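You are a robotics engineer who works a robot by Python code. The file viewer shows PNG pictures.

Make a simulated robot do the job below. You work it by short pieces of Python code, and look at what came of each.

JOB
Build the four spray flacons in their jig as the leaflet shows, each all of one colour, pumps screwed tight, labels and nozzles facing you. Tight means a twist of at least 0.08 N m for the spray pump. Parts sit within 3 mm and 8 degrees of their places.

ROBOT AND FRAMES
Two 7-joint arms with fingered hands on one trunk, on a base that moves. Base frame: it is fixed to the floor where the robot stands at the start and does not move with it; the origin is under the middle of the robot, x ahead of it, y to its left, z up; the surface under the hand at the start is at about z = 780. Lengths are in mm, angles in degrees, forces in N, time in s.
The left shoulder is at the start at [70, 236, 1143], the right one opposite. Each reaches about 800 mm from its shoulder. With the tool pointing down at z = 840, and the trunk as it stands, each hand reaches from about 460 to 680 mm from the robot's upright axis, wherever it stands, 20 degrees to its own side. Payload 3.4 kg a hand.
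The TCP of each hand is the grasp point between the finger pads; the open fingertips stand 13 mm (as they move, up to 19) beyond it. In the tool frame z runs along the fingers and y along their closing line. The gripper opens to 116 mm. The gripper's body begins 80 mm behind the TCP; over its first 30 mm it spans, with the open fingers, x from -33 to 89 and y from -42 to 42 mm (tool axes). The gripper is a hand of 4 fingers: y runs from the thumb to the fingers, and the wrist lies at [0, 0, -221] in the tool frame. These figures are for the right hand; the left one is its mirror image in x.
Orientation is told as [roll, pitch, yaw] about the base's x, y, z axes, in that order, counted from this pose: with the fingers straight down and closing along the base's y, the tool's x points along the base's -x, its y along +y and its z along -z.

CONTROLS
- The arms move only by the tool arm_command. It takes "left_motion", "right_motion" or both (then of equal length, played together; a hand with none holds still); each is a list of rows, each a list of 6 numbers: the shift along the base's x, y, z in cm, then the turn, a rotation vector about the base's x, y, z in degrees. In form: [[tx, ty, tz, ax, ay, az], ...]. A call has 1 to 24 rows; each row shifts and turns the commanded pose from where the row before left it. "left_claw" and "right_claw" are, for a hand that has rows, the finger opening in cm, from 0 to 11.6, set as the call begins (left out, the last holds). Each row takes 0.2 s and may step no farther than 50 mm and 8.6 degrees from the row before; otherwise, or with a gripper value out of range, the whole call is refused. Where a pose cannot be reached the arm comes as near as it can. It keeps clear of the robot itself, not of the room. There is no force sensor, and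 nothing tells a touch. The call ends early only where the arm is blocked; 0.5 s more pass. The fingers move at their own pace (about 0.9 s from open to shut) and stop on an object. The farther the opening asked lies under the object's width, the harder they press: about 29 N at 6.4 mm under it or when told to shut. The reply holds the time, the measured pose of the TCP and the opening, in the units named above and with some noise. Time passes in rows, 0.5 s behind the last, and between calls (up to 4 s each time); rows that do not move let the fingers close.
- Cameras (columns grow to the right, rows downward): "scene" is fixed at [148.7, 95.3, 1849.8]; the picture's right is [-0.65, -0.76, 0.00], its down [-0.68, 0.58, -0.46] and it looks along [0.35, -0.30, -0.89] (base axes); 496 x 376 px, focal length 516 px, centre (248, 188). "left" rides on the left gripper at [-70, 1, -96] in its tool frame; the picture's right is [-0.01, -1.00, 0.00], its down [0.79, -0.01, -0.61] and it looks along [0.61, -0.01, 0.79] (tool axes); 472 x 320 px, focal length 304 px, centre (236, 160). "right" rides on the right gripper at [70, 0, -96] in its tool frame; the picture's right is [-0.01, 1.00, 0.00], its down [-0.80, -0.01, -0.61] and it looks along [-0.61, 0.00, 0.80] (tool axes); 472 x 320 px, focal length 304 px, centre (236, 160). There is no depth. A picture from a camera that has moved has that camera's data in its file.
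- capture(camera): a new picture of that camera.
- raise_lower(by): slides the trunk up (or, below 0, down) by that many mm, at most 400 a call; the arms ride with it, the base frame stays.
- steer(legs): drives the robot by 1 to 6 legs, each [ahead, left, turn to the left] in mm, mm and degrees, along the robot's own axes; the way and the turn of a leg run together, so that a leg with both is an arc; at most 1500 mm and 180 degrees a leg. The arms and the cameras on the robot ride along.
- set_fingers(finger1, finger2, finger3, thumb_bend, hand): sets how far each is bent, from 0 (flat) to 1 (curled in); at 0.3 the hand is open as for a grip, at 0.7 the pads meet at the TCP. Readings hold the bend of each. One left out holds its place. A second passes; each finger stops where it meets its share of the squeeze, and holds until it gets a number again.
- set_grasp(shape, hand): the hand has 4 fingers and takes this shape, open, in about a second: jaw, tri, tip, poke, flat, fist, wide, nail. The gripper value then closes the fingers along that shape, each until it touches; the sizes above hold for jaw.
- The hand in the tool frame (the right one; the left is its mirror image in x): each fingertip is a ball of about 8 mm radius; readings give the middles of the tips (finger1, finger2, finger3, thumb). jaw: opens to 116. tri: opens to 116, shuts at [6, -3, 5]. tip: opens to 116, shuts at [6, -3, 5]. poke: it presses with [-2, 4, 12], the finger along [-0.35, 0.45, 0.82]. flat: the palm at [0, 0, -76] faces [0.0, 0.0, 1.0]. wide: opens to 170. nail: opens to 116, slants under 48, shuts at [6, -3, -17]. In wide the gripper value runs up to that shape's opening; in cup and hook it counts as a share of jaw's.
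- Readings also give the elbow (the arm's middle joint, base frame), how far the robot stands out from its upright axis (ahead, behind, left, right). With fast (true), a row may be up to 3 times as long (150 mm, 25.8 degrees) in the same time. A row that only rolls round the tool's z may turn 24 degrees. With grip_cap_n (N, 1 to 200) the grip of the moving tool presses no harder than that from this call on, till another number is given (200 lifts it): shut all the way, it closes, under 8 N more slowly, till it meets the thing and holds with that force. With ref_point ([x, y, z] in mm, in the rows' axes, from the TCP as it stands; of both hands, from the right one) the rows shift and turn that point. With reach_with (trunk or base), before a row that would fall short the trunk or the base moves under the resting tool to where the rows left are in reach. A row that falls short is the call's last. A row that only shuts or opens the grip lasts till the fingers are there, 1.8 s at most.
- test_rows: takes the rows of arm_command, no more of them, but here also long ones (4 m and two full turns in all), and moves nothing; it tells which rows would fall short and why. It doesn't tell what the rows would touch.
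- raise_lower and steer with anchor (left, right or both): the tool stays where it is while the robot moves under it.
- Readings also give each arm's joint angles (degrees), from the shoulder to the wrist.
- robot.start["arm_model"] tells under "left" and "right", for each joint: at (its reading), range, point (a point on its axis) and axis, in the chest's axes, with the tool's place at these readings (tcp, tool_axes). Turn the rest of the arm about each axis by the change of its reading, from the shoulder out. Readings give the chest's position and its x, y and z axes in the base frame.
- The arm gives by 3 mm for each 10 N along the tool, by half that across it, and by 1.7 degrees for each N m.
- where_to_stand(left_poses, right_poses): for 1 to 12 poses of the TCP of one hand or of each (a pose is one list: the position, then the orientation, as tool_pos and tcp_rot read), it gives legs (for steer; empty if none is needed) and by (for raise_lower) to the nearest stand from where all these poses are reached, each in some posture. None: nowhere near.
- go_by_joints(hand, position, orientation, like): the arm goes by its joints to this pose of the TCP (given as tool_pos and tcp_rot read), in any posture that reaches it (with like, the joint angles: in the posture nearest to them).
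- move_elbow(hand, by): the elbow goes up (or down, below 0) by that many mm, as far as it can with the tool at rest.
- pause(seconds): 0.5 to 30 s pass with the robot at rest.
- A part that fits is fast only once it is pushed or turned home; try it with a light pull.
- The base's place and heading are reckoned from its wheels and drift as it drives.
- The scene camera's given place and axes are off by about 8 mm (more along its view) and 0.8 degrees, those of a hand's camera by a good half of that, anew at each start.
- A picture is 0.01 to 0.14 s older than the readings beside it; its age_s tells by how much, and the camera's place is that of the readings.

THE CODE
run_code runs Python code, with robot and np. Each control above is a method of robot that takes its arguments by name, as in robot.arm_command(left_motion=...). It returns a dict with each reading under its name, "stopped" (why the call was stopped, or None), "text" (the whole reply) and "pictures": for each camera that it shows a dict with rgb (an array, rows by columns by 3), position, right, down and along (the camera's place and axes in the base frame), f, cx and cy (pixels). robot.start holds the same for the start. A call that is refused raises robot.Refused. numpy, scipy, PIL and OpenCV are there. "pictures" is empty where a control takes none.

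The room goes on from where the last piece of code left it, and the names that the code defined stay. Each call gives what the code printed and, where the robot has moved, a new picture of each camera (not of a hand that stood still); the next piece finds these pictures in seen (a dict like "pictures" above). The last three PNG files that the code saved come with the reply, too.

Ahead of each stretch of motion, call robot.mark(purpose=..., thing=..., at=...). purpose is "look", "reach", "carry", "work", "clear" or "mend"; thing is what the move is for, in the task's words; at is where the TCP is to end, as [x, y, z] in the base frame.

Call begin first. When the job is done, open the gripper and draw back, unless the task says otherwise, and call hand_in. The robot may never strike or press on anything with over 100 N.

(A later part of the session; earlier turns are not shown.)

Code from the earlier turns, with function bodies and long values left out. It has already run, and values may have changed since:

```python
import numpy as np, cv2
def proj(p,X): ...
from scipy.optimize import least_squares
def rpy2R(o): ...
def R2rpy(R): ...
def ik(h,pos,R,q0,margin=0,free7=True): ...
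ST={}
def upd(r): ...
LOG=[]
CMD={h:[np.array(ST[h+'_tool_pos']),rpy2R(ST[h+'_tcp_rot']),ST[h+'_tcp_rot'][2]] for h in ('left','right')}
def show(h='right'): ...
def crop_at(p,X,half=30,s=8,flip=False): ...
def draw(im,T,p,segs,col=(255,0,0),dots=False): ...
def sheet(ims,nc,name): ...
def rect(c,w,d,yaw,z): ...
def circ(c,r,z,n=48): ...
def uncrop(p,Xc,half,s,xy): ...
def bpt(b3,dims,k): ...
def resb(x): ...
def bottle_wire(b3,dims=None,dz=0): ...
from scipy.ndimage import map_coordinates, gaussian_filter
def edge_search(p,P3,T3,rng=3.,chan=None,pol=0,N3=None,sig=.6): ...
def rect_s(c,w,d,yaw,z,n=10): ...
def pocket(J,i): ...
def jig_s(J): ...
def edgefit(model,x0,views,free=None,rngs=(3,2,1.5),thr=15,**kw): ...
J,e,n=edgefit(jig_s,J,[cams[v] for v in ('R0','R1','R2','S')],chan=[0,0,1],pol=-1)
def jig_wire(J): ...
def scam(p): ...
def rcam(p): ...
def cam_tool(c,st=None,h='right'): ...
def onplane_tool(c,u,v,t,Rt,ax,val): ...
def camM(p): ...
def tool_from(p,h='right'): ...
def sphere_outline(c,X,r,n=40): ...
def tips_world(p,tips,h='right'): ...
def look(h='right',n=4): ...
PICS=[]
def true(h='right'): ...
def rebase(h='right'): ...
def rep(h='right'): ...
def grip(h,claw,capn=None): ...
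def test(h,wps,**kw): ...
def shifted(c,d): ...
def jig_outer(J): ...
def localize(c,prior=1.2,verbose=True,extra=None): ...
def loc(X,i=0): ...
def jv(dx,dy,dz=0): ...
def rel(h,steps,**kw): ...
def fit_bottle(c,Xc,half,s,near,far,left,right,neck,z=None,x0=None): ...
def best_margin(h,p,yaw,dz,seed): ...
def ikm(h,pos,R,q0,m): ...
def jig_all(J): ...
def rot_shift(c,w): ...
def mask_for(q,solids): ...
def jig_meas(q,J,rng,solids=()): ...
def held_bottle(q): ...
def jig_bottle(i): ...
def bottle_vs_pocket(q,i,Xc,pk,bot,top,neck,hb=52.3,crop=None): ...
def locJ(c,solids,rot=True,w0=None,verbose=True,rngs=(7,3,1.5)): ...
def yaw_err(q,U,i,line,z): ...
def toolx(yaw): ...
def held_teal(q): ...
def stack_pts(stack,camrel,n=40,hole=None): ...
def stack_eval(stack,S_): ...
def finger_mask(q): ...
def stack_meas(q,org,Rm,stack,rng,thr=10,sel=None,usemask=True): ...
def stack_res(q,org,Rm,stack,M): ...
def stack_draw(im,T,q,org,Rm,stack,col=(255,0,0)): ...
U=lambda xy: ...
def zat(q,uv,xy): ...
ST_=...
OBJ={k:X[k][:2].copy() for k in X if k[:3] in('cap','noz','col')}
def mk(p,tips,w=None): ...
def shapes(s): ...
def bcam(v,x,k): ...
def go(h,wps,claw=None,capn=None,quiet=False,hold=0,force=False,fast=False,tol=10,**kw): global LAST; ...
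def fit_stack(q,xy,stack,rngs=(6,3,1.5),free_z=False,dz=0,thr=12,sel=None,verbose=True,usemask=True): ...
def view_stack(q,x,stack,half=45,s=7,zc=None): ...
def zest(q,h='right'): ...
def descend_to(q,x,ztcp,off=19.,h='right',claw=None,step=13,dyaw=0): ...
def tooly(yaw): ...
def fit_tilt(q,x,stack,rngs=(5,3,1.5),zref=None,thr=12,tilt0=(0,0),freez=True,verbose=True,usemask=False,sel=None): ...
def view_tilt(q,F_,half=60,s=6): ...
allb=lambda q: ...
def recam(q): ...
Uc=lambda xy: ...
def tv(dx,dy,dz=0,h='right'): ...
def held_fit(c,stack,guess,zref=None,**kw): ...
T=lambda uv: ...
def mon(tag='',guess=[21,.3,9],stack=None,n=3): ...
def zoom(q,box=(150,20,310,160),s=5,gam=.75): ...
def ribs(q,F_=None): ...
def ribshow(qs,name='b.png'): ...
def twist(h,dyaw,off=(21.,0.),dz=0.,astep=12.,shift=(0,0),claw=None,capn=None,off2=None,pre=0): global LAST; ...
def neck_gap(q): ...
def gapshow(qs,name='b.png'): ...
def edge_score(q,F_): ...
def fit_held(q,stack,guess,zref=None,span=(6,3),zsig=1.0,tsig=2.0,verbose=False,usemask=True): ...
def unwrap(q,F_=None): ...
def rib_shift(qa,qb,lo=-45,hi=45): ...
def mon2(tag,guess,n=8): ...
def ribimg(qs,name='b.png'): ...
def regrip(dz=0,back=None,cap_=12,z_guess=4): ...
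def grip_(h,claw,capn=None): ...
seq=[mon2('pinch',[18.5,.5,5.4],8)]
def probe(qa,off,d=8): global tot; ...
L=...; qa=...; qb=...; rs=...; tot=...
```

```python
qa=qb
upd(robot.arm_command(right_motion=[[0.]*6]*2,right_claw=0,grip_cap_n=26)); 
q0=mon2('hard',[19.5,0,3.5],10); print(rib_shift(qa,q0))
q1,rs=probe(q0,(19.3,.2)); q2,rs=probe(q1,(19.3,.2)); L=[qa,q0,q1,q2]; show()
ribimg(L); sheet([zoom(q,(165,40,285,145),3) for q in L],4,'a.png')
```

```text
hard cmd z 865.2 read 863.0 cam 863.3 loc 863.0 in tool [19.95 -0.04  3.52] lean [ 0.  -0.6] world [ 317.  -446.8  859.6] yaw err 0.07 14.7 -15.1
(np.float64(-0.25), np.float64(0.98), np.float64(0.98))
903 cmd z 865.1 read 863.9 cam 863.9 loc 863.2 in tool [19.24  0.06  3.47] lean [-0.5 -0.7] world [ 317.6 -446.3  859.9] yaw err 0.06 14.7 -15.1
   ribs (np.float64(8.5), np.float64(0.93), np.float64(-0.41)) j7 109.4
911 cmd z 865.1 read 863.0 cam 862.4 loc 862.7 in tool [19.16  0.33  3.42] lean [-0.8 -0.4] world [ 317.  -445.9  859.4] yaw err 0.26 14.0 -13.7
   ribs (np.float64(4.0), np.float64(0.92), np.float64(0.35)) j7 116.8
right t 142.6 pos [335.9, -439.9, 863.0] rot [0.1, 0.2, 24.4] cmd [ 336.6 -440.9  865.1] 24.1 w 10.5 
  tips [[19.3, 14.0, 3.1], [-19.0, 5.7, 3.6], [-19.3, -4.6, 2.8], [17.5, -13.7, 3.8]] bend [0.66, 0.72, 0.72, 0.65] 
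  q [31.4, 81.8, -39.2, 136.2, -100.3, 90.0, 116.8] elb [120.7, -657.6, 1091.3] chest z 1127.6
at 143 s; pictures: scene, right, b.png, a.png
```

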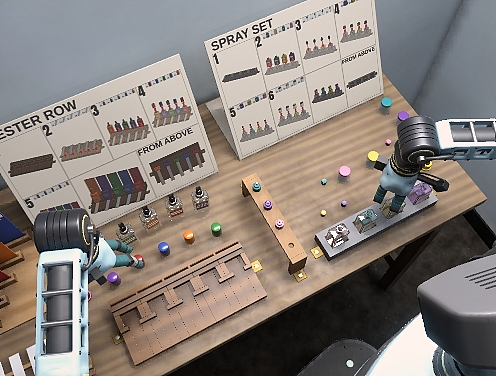

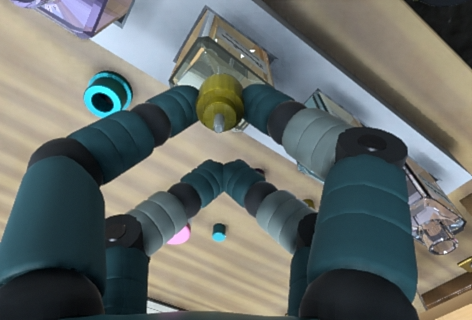

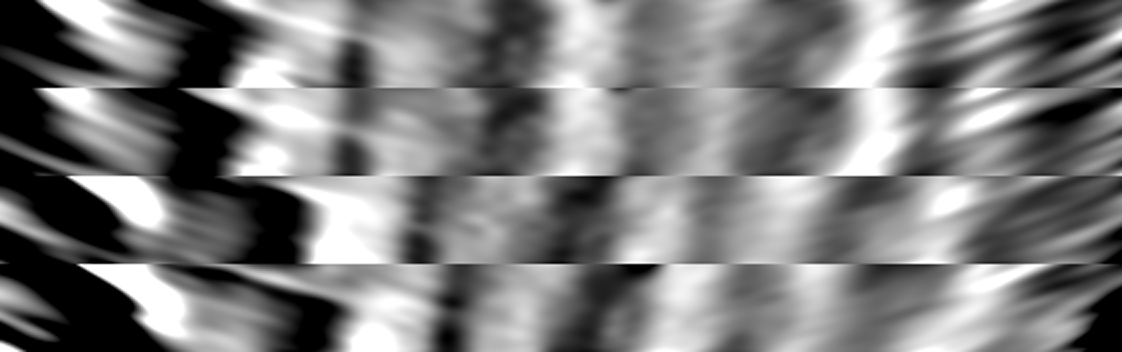

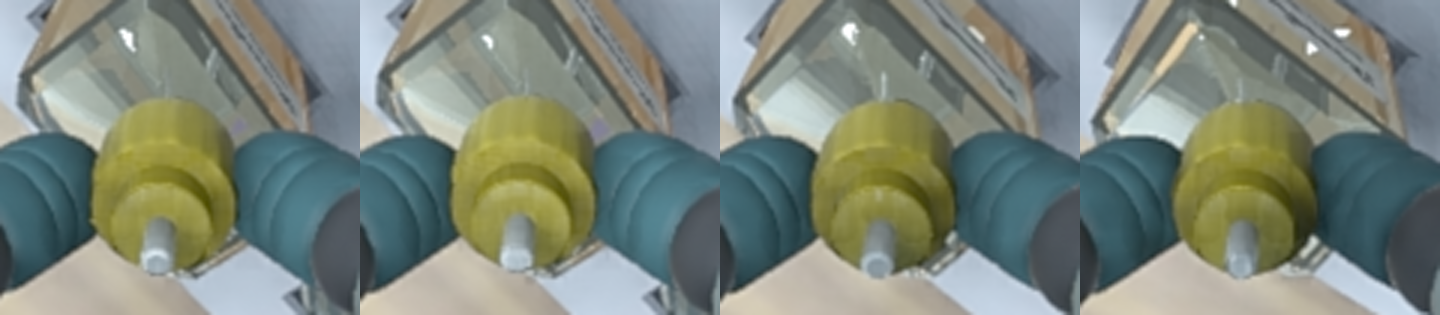

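```python
L=[q2]
for k in range(4):
    q,rs=probe(L[-1],(19.2,.2)); L.append(q); print(ST['right_fingertips'])
    if rs[0]>6.5 and k>=1: break
ribimg(L); sheet([zoom(q,(165,40,285,145),3) for q in L],5,'a.png')
```

```text
919 cmd z 865.0 read 862.6 cam 862.3 loc 863.3 in tool [18.97  0.41  3.44] lean [-1.4 -0.2] world [ 317.1 -445.7  860. ] yaw err -0.07 14.0 -13.3
   ribs (np.float64(3.25), np.float64(0.9), np.float64(0.48)) j7 124.4
[[19.3, 14.0, 3.1], [-19.0, 5.7, 3.6], [-19.3, -4.6, 2.8], [18.2, -13.3, 4.2]]
927 cmd z 865.0 read 862.8 cam 862.2 loc 862.9 in tool [18.92  0.25  3.51] lean [-1.1 -0.2] world [ 317.4 -446.4  859.6] yaw err 0.22 14.0 -13.3
   ribs (np.float64(1.25), np.float64(0.92), np.float64(0.84)) j7 131.4
[[19.3, 14.0, 3.1], [-19.0, 5.7, 3.6], [-19.3, -4.6, 2.8], [18.2, -13.3, 4.2]]
935 cmd z 864.9 read 863.3 cam 862.4 loc 863.4 in tool [18.95  0.15  3.73] lean [-1.  -0.1] world [ 317.4 -445.4  859.7] yaw err 0.27 14.0 -13.8
   ribs (np.float64(3.25), np.float64(0.91), np.float64(0.4)) j7 139.2
[[19.3, 14.0, 3.1], [-19.0, 5.7, 3.6], [-19.3, -4.6, 2.8], [17.4, -13.8, 3.9]]
943 cmd z 864.9 read 861.5 cam 863.0 loc 862.9 in tool [24.29 -0.4   3.78] lean [ 0.4 -0.2] world [ 319.  -446.4  859.2] yaw err -0.26 1.7 -6.3
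   ribs (np.float64(-10.0), np.float64(0.19), np.float64(-0.22)) j7 147.0
[[18.8, 1.7, -2.2], [-19.0, 5.7, 3.6], [-19.3, -4.6, 2.8], [18.6, -6.3, 1.1]]
at 146 s; pictures: scene, right, left, b.png, a.png
```

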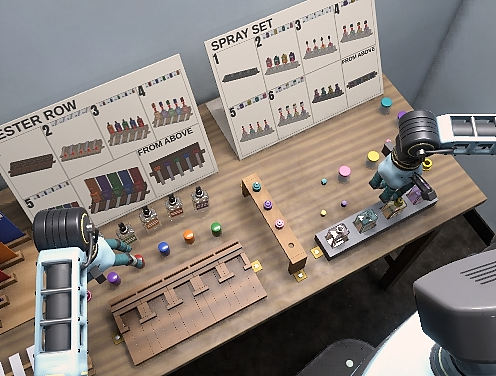

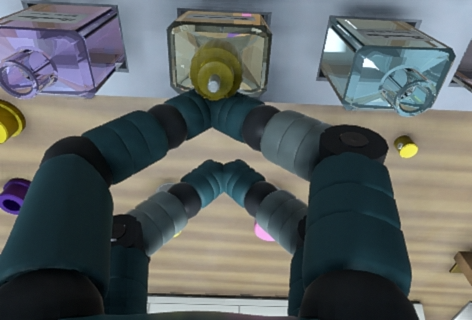

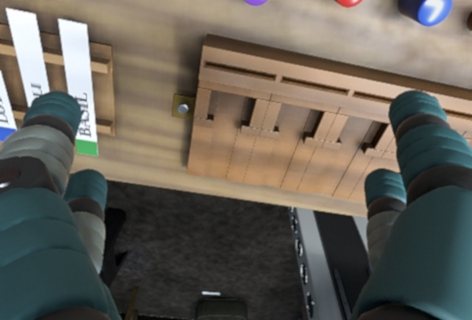

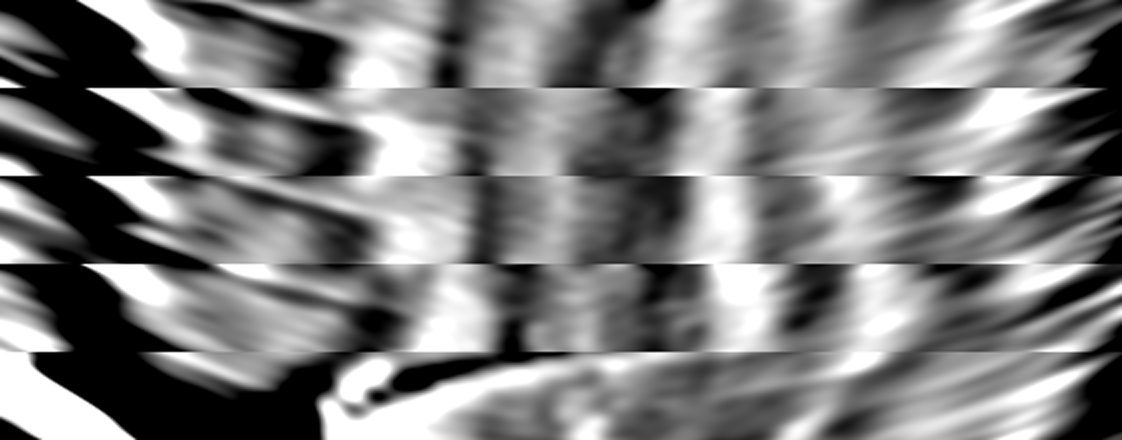

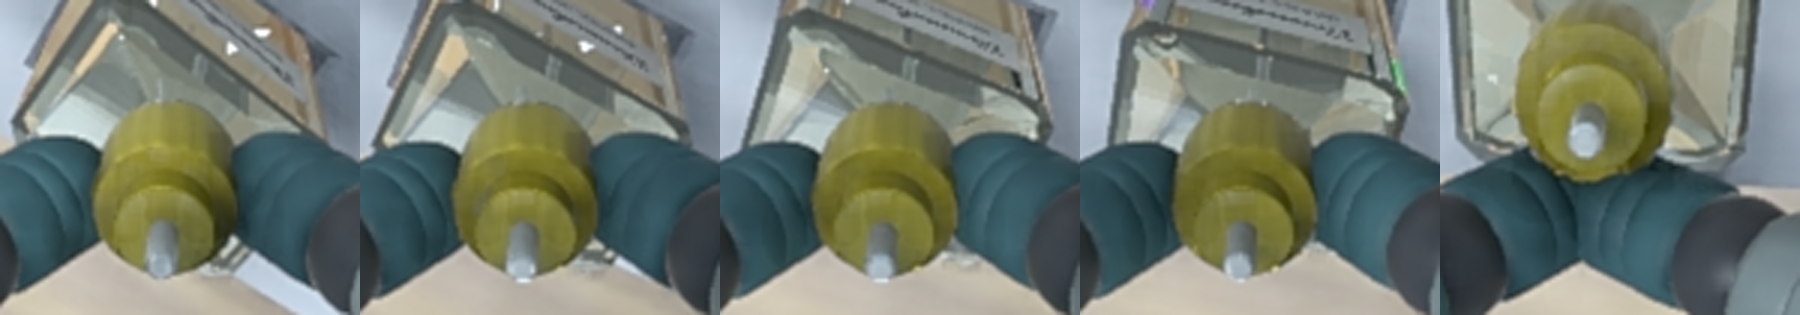

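```python
show(); print(ST['robot x, y, heading'],ST['chest position'],ST['chest axes']); qs=L[-1]; print(qs['t'],qs['ql']['t'],L[-2]['t'],L[-2]['ql']['t'])
robot.mark(purpose='clear',thing='yellow spray pump',at=[338,-446,900])
grip('right',30,12); print(ST['robot x, y, heading'],ST['chest position'],ST['chest axes'])
q=mon2('open',[22,0,3.5],8)
im=zoom(q,(100,0,372,170),5); T=lambda uv:(np.asarray(uv)-[100,0])*5+2
draw(im,T,q['ql'],[rect(pocket(J,2),39.2,27.4,J[2],841.3)]+jig_wire(J)); stack_draw(im,T,q,*q['F']); sheet([im],1,'a.png')
```

```text
right t 146.0 pos [344.3, -450.5, 861.5] rot [-0.2, 0.0, -8.2] cmd [ 338.  -451.4  864.9] -7.9 w 7.5 
  tips [[18.8, 1.7, -2.2], [-19.0, 5.7, 3.6], [-19.3, -4.6, 2.8], [18.6, -6.3, 1.1]] bend [0.74, 0.72, 0.72, 0.68] 
  q [30.3, 83.8, -38.0, 135.0, -99.5, 88.4, 147.0] elb [117.2, -657.7, 1099.5] chest z 1128.5
[1.7, -154.7, 0.0] [8.2, -154.3, 1128.5] [[1.0, 0.0024, -0.0064], [-0.0024, 1.0, 0.0006], [0.0064, -0.0006, 1.0]]
[ 343.2 -449.5  863. ] [ 343.1 -449.5  862.9] [ 336.2 -445.4  862.4] [ 336.4 -445.4  863.4]
right t 147.1 pos [337.7, -449.9, 862.4] rot [0.0, 0.3, -8.2] cmd [ 338.  -451.4  864.9] -7.9 w 29.6 
  tips [[19.0, 25.3, 4.7], [-18.4, 22.9, 4.5], [-18.7, -22.5, 5.2], [18.3, -24.0, 5.1]] bend [0.58, 0.6, 0.6, 0.6] 
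  q [30.1, 84.0, -38.1, 135.3, -99.2, 88.3, 147.0] elb [117.5, -660.1, 1098.4] chest z 1127.6
[1.2, -154.7, 0.0] [5.3, -153.3, 1127.6] [[1.0, 0.0014, -0.0029], [-0.0014, 1.0, 0.0003], [0.0029, -0.0003, 1.0]]
open cmd z 864.9 read 862.4 cam 862.0 loc 863.3 in tool [19.44 -0.16  3.49] lean [-1.2 -0. ] world [ 317.9 -445.5  859.9] yaw err -0.21 25.3 -24.0
at 147 s; pictures: scene, right, a.png
```

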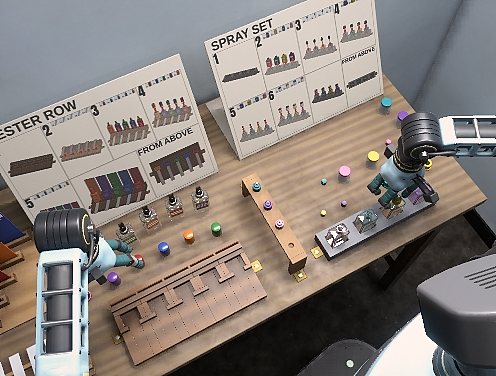

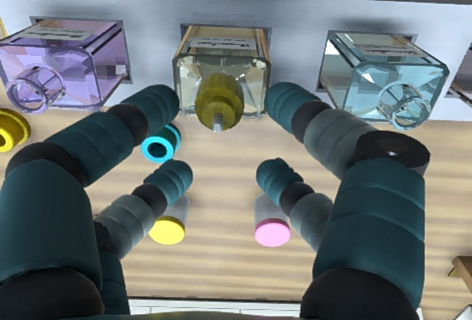

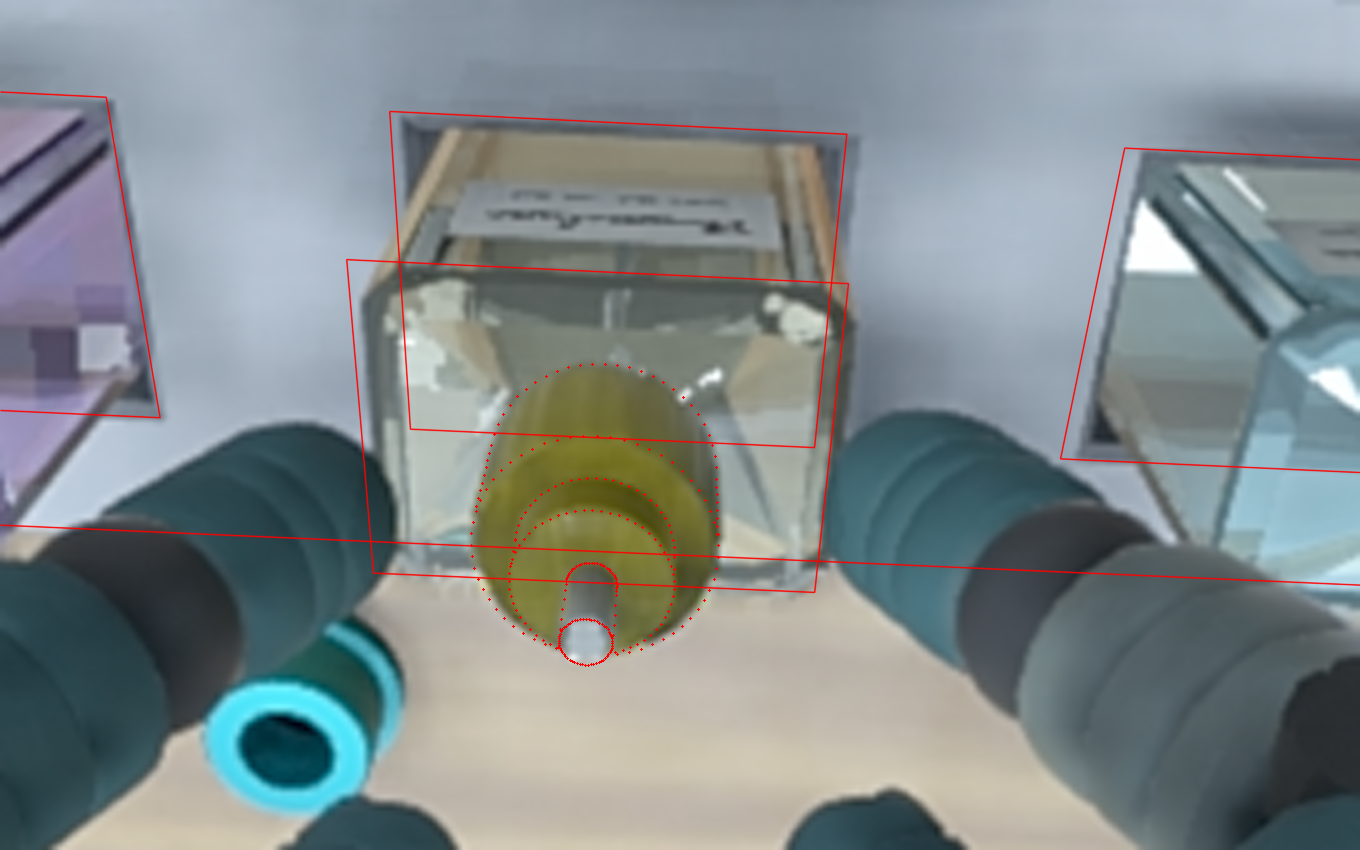

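```python
def vis_yaw(q):
    w=np.zeros(6); P=jig_all(J)[0]
    for rng in (5,2.5,1.5,1.2):
        qq=rot_shift(q,w); uv,n,ok=jig_meas(qq,J,rng,allb(qq)); ok&=map_coordinates(finger_mask(q),[uv[:,1],uv[:,0]],order=0,mode='nearest')==0
        s=least_squares(lambda w:np.r_[((proj(rot_shift(q,w),P)-uv)*n).sum(1)[ok]/.4,w/[2,2,2,.1,.1,1.]],w,loss='cauchy'); w=s.x
    return R2rpy(q['Rt'])[2]+w[5],ok.sum()
print(len(PICS))
for i in range(len(PICS)-32,len(PICS)):
    q=PICS[i]
    if 'rgbf' not in q: continue
    y,n=vis_yaw(q); yc=R2rpy(q['Rt'])[2]
    cand=[(abs((l[2]-yc+180)%360-180),l) for l in LOG[-40:]]; l=min(cand,key=lambda t:t[0])[1]
    print(i,'cmd %.1f'%l[2],'vis err %.2f'%((y-l[2]+180)%360-180),'cam err %.2f'%((yc-l[2]+180)%360-180),'read err %.2f'%((l[3]['right_tcp_rot'][2]-l[2]+180)%360-180),n,q['tips'][0][1])
```

```text
71
39 cmd 195.0 vis err 0.22 cam err 0.16 read err 0.20 77 14.9
40 cmd 90.0 vis err -0.03 cam err -0.11 read err -0.10 63 14.9
41 cmd -18.0 vis err -0.19 cam err 0.03 read err 0.10 61 12.7
42 cmd -18.0 vis err -0.28 cam err -0.13 read err 0.10 57 22.1
43 cmd 297.0 vis err 0.22 cam err 0.17 read err 0.10 65 22.1
44 cmd 297.0 vis err 0.10 cam err 0.05 read err 0.10 65 18.1
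45 cmd 192.0 vis err 0.27 cam err 0.21 read err 0.20 77 16.1
46 cmd 192.0 vis err 0.26 cam err 0.21 read err 0.20 78 16.1
47 cmd 184.0 vis err 0.09 cam err -0.01 read err 0.10 69 16.1
48 cmd 139.0 vis err 0.22 cam err 0.15 read err 0.10 81 16.1
49 cmd 94.0 vis err 0.14 cam err 0.09 read err 0.00 70 16.1
50 cmd 49.0 vis err 0.09 cam err 0.12 read err 0.00 53 16.1
51 cmd 4.0 vis err 0.12 cam err 0.21 read err 0.30 69 16.1
52 cmd -4.0 vis err 0.30 cam err 0.37 read err 0.30 85 16.1
53 cmd -27.0 vis err 0.05 cam err -0.05 read err -0.10 91 16.1
54 cmd -27.0 vis err -0.06 cam err -0.05 read err -0.10 83 22.6
55 cmd 298.1 vis err 0.07 cam err -0.00 read err 0.00 68 22.3
56 cmd 298.1 vis err 0.03 cam err -0.03 read err 0.00 67 16.6
57 cmd 254.1 vis err -0.17 cam err -0.12 read err -0.20 52 14.7
58 cmd 246.1 vis err -0.03 cam err -0.06 read err -0.10 61 14.7
59 cmd 156.1 vis err -0.01 cam err -0.04 read err -0.10 66 14.7
60 cmd 148.1 vis err 0.03 cam err -0.07 read err -0.00 74 14.7
61 cmd 48.1 vis err -0.14 cam err -0.13 read err -0.10 52 14.7
62 cmd 40.1 vis err -0.03 cam err 0.04 read err -0.10 68 14.7
63 cmd 40.1 vis err -0.03 cam err 0.07 read err -0.10 68 14.7
64 cmd 32.1 vis err -0.01 cam err 0.06 read err 0.10 76 14.7
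65 cmd 24.1 vis err 0.14 cam err 0.26 read err 0.30 110 14.0
66 cmd 16.1 vis err -0.08 cam err -0.07 read err -0.00 89 14.0
67 cmd 8.1 vis err 0.20 cam err 0.22 read err 0.20 72 14.0
68 cmd 0.1 vis err 0.22 cam err 0.27 read err 0.30 64 14.0
69 cmd -7.9 vis err -0.32 cam err -0.26 read err -0.30 34 1.7
70 cmd -7.9 vis err -0.30 cam err -0.21 read err -0.30 29 25.3
at 147 s; pictures: none, as the robot has not moved
```

```python
r=upd(robot.raise_lower(by=55))
for h in CMD: CMD[h][0][2]+=55
CMD['right'][0]=(np.array(ST['right_tool_pos'])+true()[0])/2
def to_pump(name):
    tg=OBJ[name]-19*toolx(258.5); p=CMD['right'][0]
    robot.mark(purpose='reach',thing=CN[name.split('_')[1]]+' spray pump',at=[*map(float,tg),869])
    wp=[(tg[0],tg[1],918,250,40),(tg[0],tg[1],897,258.5,15)]
    if p[2]<905: wp=[(p[0],p[1],912,CMD['right'][2],25)]+wp
    go('right',wp,fast=True,astep=22,rad=12,claw=29); rep()
    c=look(n=6); xp=fit_stack(c,OBJ[name],ST_['pump'],free_z=False); sheet([view_stack(c,xp,ST_['pump'])],1,'a.png'); return c,xp
CN=dict(yel='yellow',pink='pink',pur='purple',teal='teal')
c,xp=to_pump('pump_pink')
```

```text
right t 151.8 pos [432.6, -235.1, 897.9] rot [-0.1, 0.0, -101.5] cmd [ 431.2 -234.4  897. ] 258.5 w 28.5 
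  tips [[19.0, 22.9, 5.7], [-18.4, 22.9, 4.5], [-18.5, -23.4, 5.3], [17.7, -21.2, 4.5]] bend [0.6, 0.6, 0.6, 0.6] 
  q [66.3, 31.9, -74.5, 105.7, -108.7, 97.5, -98.5] elb [300.7, -509.9, 1089.3] chest z 1181.3
  true [ 431.7 -234.7  897.1] err [ 0.55 -0.31  0.14] ang [-0.21 -0.03  0.05]
fit [ 435.18 -214.89    0.  ] 210 0.49 in tool [20.1  -0.42 36.55]
at 152 s; pictures: scene, right, left, a.png
```

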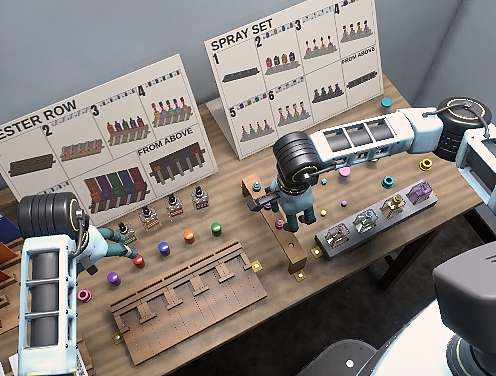

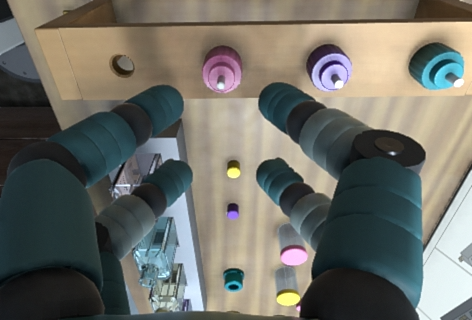

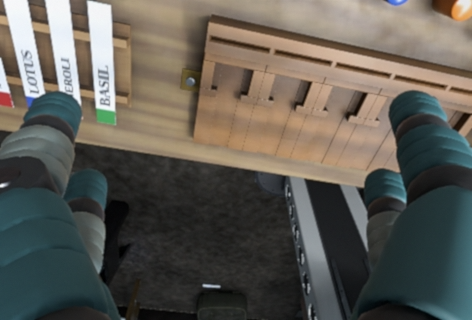

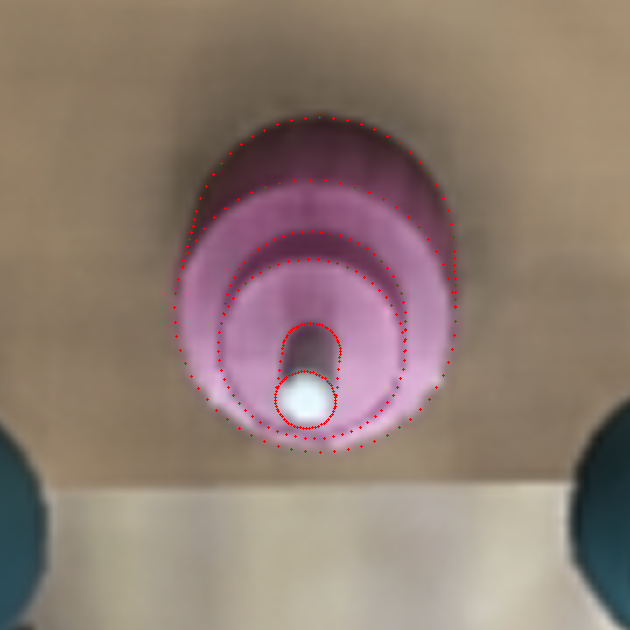

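```python
def pump_down(c,xp):
    x=xp.copy(); x[:2]-=.3*tooly(258.5)
    descend_to(c,x,869.2,off=18.6,step=14)
    q=look(n=5); q['F']=fit_held(q,ST_['pump'],[18.6,.3,8.6],verbose=True); q['it']=q['Rt'].T@(q['F'][0]-q['t']); print(ST['right_tool_pos'],q['t'],CMD['right'][0]); return q
def pump_pinch(q):
    e=q['it'][:2]-[18.6,.3]
    if np.abs(e).max()>.9: rel('right',[(tv(e[0],e[1],0),0,5)],quiet=True)
    grip_('right',0,11)
    g=look(n=4); g['F']=fit_held(g,ST_['pump'],[18.6,.3,8.6],verbose=True); print(ST['right_fingertips']); return g
q=pump_down(c,xp)
if 7<q['it'][2]<11.5: g=pump_pinch(q); sheet([view_tilt(q,q['F'],60,5),view_tilt(g,g['F'],60,5)],2,'a.png')
```

```text
d [-0.6  1.6] dz -28.3
in tool [17.75  0.71  9.76] lean [-2.  -0.4] world [ 436.7 -215.1  858.8] 200 0.25
[430.9, -233.2, 868.6] [ 432.4 -232.4  868.6] [ 430.6 -232.7  868.7]
in tool [17.67  0.39  9.59] lean [-1.5  0.1] world [ 436.  -214.7  859.1] 177 0.25
[[18.2, 16.5, 5.1], [-19.4, 10.7, 5.2], [-19.6, -10.5, 4.6], [18.0, -15.7, 5.4]]
at 154 s; pictures: scene, right, a.png
```

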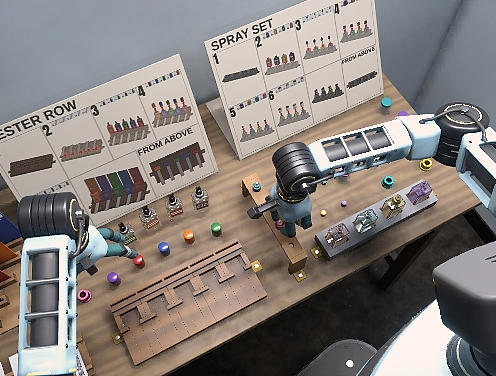

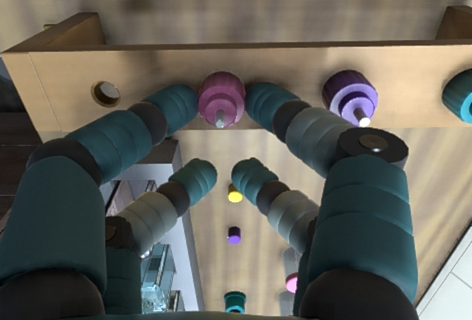

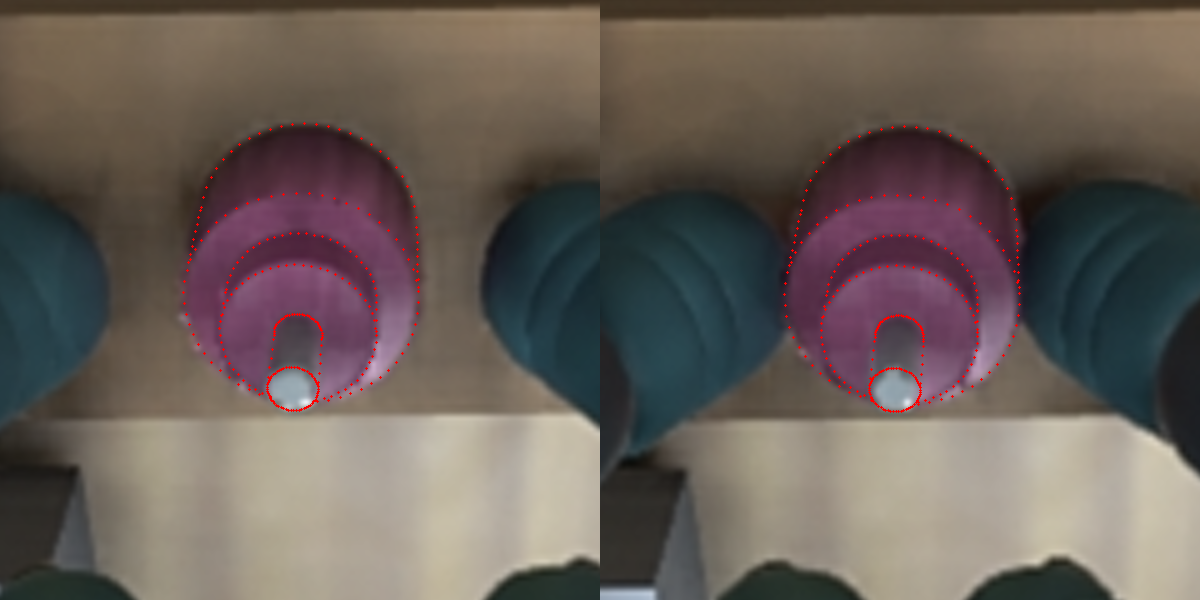

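```python
def pred_j7(p,yaw,h='right'):
    q,e=ik(h,np.array(p)-np.array(ST['chest position']),rpy2R([0,0,yaw]),np.r_[ST[h+'_joint angles'][:6],ST[h+'_joint angles'][6]-(yaw-CMD[h][2])],margin=1); return q[6]
def pump_carry(name,i):
    p=CMD['right'][0]; yw=300
    for k in range(2): yw+=pred_j7([*(pocket(J,i)-19*toolx(yw)),880],yw)+158
    yw=round(yw); tg=pocket(J,i)-19*toolx(yw)+[0,-1.]; print('yaw',yw)
    robot.mark(purpose='carry',thing=CN[name]+' spray pump',at=[*map(float,tg),872])
    go('right',[(p[0],p[1],890,258.5,10),(p[0],p[1],952,258.5,20),(tg[0],tg[1],956,yw,42),(tg[0],tg[1],942,yw,10)],rad=12); rep()
    c=look(n=8); c['F']=fit_held(c,ST_['pump'],[19,.3,9],verbose=True); c['it']=c['Rt'].T@(c['F'][0]-c['t']); cl=locJ(c,allb,rngs=(4,2.5,1.5)); c['ql']=cl
    print('neck in tool',cl['Rt'].T@(np.r_[pocket(J,i),857.7]-cl['t']))
    im=cv2.resize(c['rgb'][0:160,150:310],None,fx=7,fy=7,interpolation=cv2.INTER_CUBIC); T=lambda uv:(np.asarray(uv)-[150,0])*7+3
    draw(im,T,cl,[circ(pocket(J,i),7.3,857.7)]+jig_wire(J),dots=True); stack_draw(im,T,c,*c['F']); sheet([im],1,'a.png'); return c
upd(robot.arm_command(right_motion=[[0.]*6]))
c=pump_carry('pink',0)
```

```text
yaw 318
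right t 158.2 pos [359.4, -318.8, 942.3] rot [-0.1, -0.1, -42.0] cmd [ 359.5 -319.8  942. ] 318.0 w 9.4 
  tips [[18.8, 15.2, 5.3], [-19.2, 4.3, 4.2], [-19.6, -5.4, 4.4], [18.4, -14.5, 3.7]] bend [0.65, 0.71, 0.71, 0.65] 
  q [69.7, 55.6, -73.0, 130.7, -98.9, 97.4, -155.0] elb [241.5, -598.8, 1132.2] chest z 1183.1
  true [ 360.  -318.5  941.3] err [ 0.52  1.26 -0.71] ang [-0.09 -0.07 -0.08]
in tool [17.49  0.67  8.96] lean [-1.5  1.2] world [ 347.5 -306.3  932.3] 118 0.25
locJ [-0.51 -1.23  0.62 -0.02  0.    0.07] 138 0.0 [ 359.5 -319.7  941.9]
neck in tool [19.8  0.8 84.2]
at 158 s; pictures: scene, right, a.png
```

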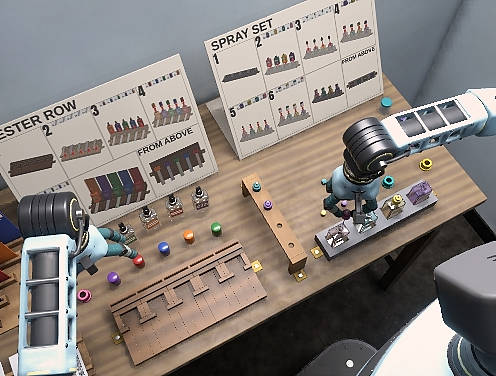

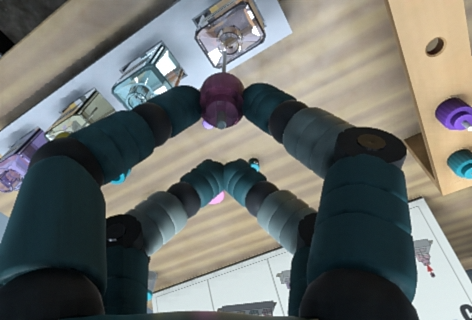

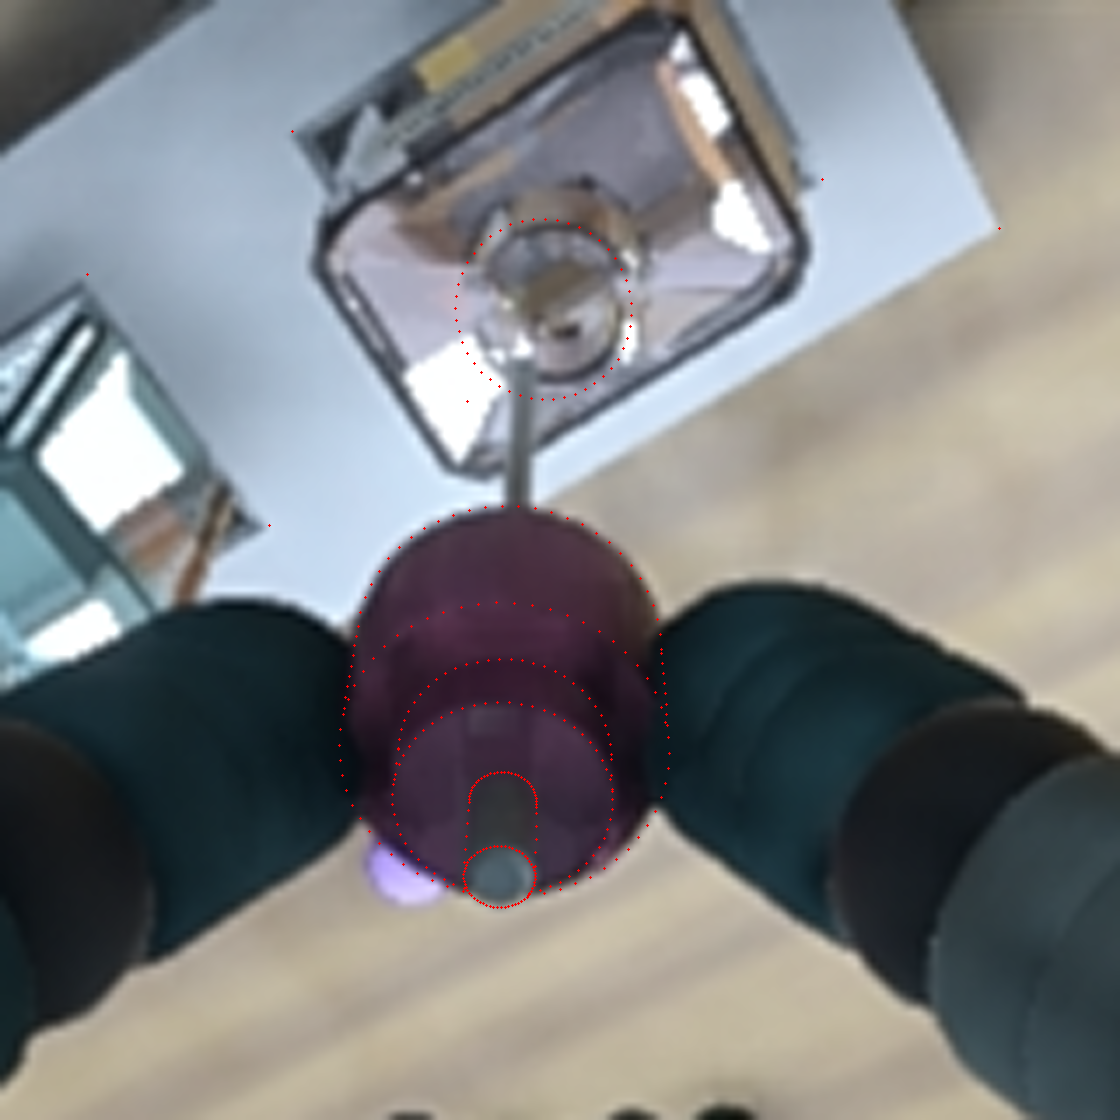

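```python
Uc=lambda xy:(np.array(xy)-3)/7+[150,0]
def pump_feed(c,i,neck_px,tip_px):
    ql=c['ql']; hn=(ql['t'][2]+zest(c))/2-857.7
    nk=onplane_tool(c,*Uc(neck_px),c['t'],c['Rt'],2,hn); tp=onplane_tool(c,*Uc(tip_px),c['t'],c['Rt'],2,c['it'][2]+65); print('neck',nk,'tip',tp,'pump',c['it'])
    e2=nk[:2]-c['it'][:2]; e1=(nk[:2]-tp[:2])*.7+e2*.3; D=hn-30.5
    rel('right',[(tv(*e1,-3),0,6),(tv(0,0,-22),0,12),(tv(*(e2-e1),-(D-25)),0,14)],rad=2,quiet=True)
    return pump_near(i)
def oct_s(ctr,yaw,z):
    P,T,N=rect_s(ctr,39.2,27.4,yaw,z,16); return P,T,N
def pump_near(i):
    c=look(n=6); c['F']=fit_held(c,ST_['pump'],[18.5,.3,9],verbose=True); c['it']=c['Rt'].T@(c['F'][0]-c['t']); cl=locJ(c,allb,rngs=(4,2.5,1.5)); c['ql']=cl
    print('pocket in tool',cl['Rt'].T@(np.r_[pocket(J,i),857.7]-cl['t']),ST['right_tool_pos'],CMD['right'][0])
    im=cv2.resize(c['rgb'][0:160,150:310],None,fx=7,fy=7,interpolation=cv2.INTER_CUBIC); T=lambda uv:(np.asarray(uv)-[150,0])*7+3
    draw(im,T,cl,[circ(pocket(J,i),7.3,857.7)]+jig_wire(J),dots=True);draw(im,T,cl,[rect(pocket(J,i),39.2,27.4,J[2],841.3)]); sheet([im],1,'a.png'); return c
c=pump_feed(c,0,(553,307),(522,345))
```

```text
neck [20.1  1.6 84.2] tip [20.2 -0.6 74. ] pump [17.5  0.7  9. ]
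in tool [17.51  0.7   8.96] lean [-1.4  0.9] world [ 346.5 -304.8  878.8] 132 0.25
locJ [-1.11 -1.73 -0.1  -0.01  0.01 -0.03] 142 0.11 [ 358.  -318.7  887.6]
pocket in tool [17.8  1.1 29.9] [358.4, -319.2, 888.1] [ 358.2 -317.3  888.3]
at 160 s; pictures: scene, right, a.png
```

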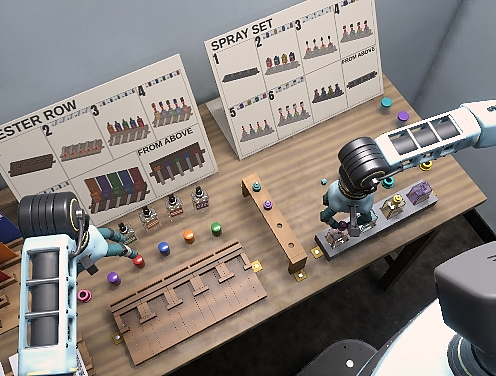

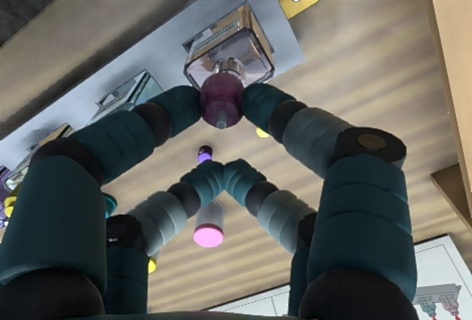

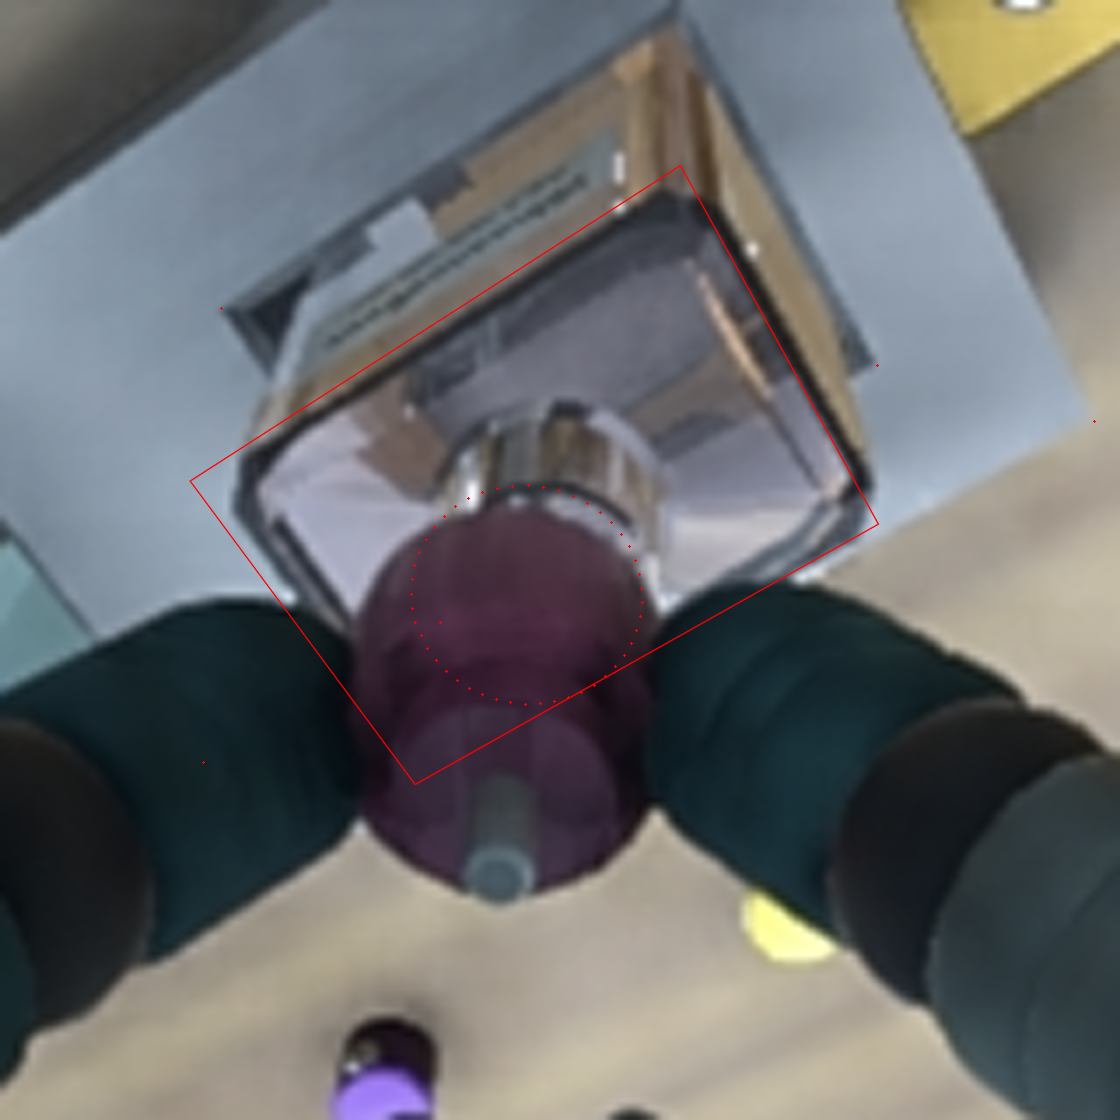

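```python
def pump_seat(c,dx,dy):
    D=870.2-c['ql']['t'][2]
    rel('right',[(tv(dx,dy,-3),0,5),(tv(0,0,D+3),0,5)],rad=1,ease=False,quiet=True)
    return mon2('seated',[c['it'][0],c['it'][1],7.5],5)
q=pump_seat(c,.2,1.4); sheet([zoom(q)],1,'a.png')
w=(q['ql']['t']+q['ql']['Rt']@q['it'])[2]
if w<867.5:
    robot.mark(purpose='work',thing='pink spray pump',at=[float(v) for v in CMD['right'][0]])
    d=163-ST['right_joint angles'][6]; tot=0
    twist('right',-d,off=q['it'][:2],dz=-1.5,astep=17); tot+=d
    q2=mon2(str(tot),[q['it'][0],q['it'][1],6],5); show(); sheet([zoom(q),zoom(q2)],2,'a.png')
```

```text
seated cmd z 870.9 read 873.4 cam 872.2 loc 873.3 in tool [17.31  0.56  7.71] lean [-0.9  1.4] world [ 346.4 -304.8  865.6] yaw err -0.06 14.5 -14.5
319.4 cmd z 869.4 read 870.7 cam 871.0 loc 870.6 in tool [18.43 -0.    6.4 ] lean [-0.1 -0.2] world [ 344.6 -305.6  864.3] yaw err -0.07 14.5 -14.9
right t 165.7 pos [364.3, -307.3, 870.7] rot [-0.1, 0.2, -1.4] cmd [ 363.8 -305.1  869.4] -1.4 w 10.0 
  tips [[19.5, 14.5, 3.4], [-19.2, 4.3, 4.2], [-19.6, -5.4, 4.4], [18.8, -14.9, 4.1]] bend [0.66, 0.71, 0.71, 0.65] 
  q [38.1, 44.7, -53.7, 125.6, -121.1, 105.2, 156.7] elb [217.4, -562.2, 1028.7] chest z 1183.4
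at 166 s; pictures: scene, right, a.png
```

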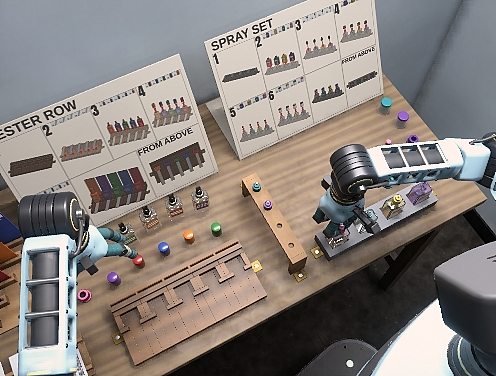

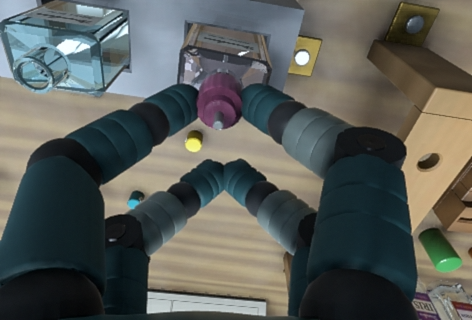

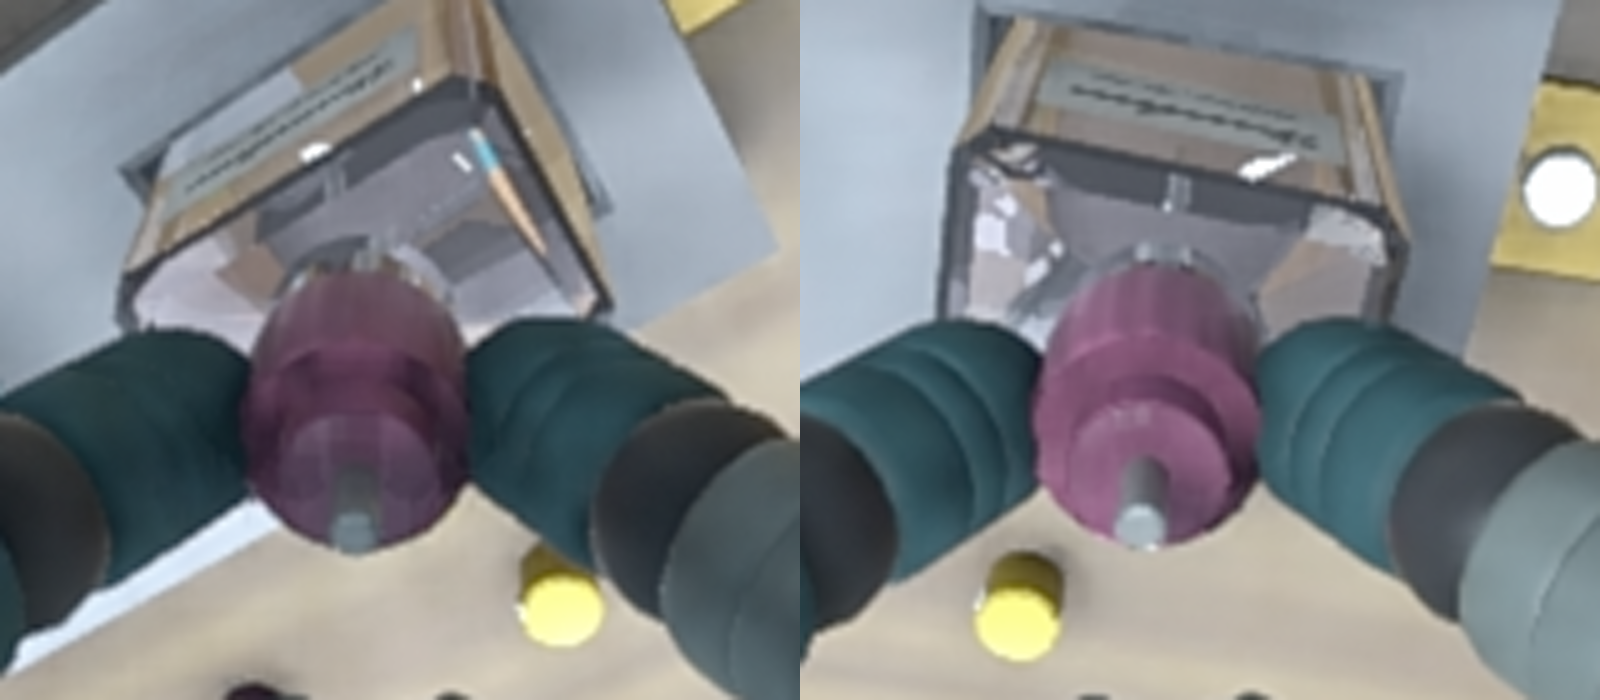

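```python
def regrip(ztop,zg):
    """open, wind back about the pump, come to rest with the ring's top 5 mm beyond the TCP, and pinch"""
    grip_('right',28)
    q=mon2('open',[18.5,.3,zg],4)
    back=ST['right_joint angles'][6]+160
    twist('right',back,off=(q['it'][0]+.2,q['it'][1]-.3),off2=(18.8,0),dz=ztop+5.2-q['ql']['t'][2],astep=24)
    q=mon2('back',[18.8,.3,5.2],4)
    e=q['it'][:2]-[18.4,.3]
    if np.abs(e).max()>1.3: rel('right',[(tv(e[0],e[1],0),0,5)],quiet=True)
    grip_('right',0,12); return q
q=regrip(863.5,5)
d=163-ST['right_joint angles'][6]
twist('right',-d,off=(18.7,.3),dz=-2.2,astep=17,pre=1); tot+=d
q2=mon2(str(tot),[18.5,.3,5],5); show(); sheet([zoom(q),zoom(q2)],2,'a.png')
```

```text
open cmd z 869.4 read 870.4 cam 870.6 loc 870.3 in tool [17.51 -0.38  5.34] lean [-0.7 -0.2] world [ 345.4 -305.9  865. ] yaw err 0.03 21.2 -22.9
back cmd z 867.9 read 867.6 cam 867.1 loc 868.2 in tool [17.8   0.75  4.22] lean [-1.5  0.1] world [ 346.  -306.3  864. ] yaw err -0.15 21.2 -21.7
635.5 cmd z 865.7 read 865.1 cam 866.3 loc 866.0 in tool [18.03  0.53  4.97] lean [-1.6  1. ] world [ 346.7 -304.4  861. ] yaw err -0.07 15.7 -14.0
right t 176.7 pos [365.3, -305.6, 865.1] rot [-0.2, -0.1, -1.0] cmd [ 365.1 -305.8  865.7] -0.9 w 11.8 
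  tips [[18.9, 15.7, 4.1], [-19.6, 4.7, 2.9], [-18.8, -4.7, 3.4], [19.3, -14.0, 3.8]] bend [0.66, 0.71, 0.71, 0.64] 
  q [37.3, 44.2, -53.5, 125.3, -122.4, 105.2, 155.8] elb [213.4, -563.4, 1022.0] chest z 1183.0
at 177 s; pictures: scene, right, a.png
```

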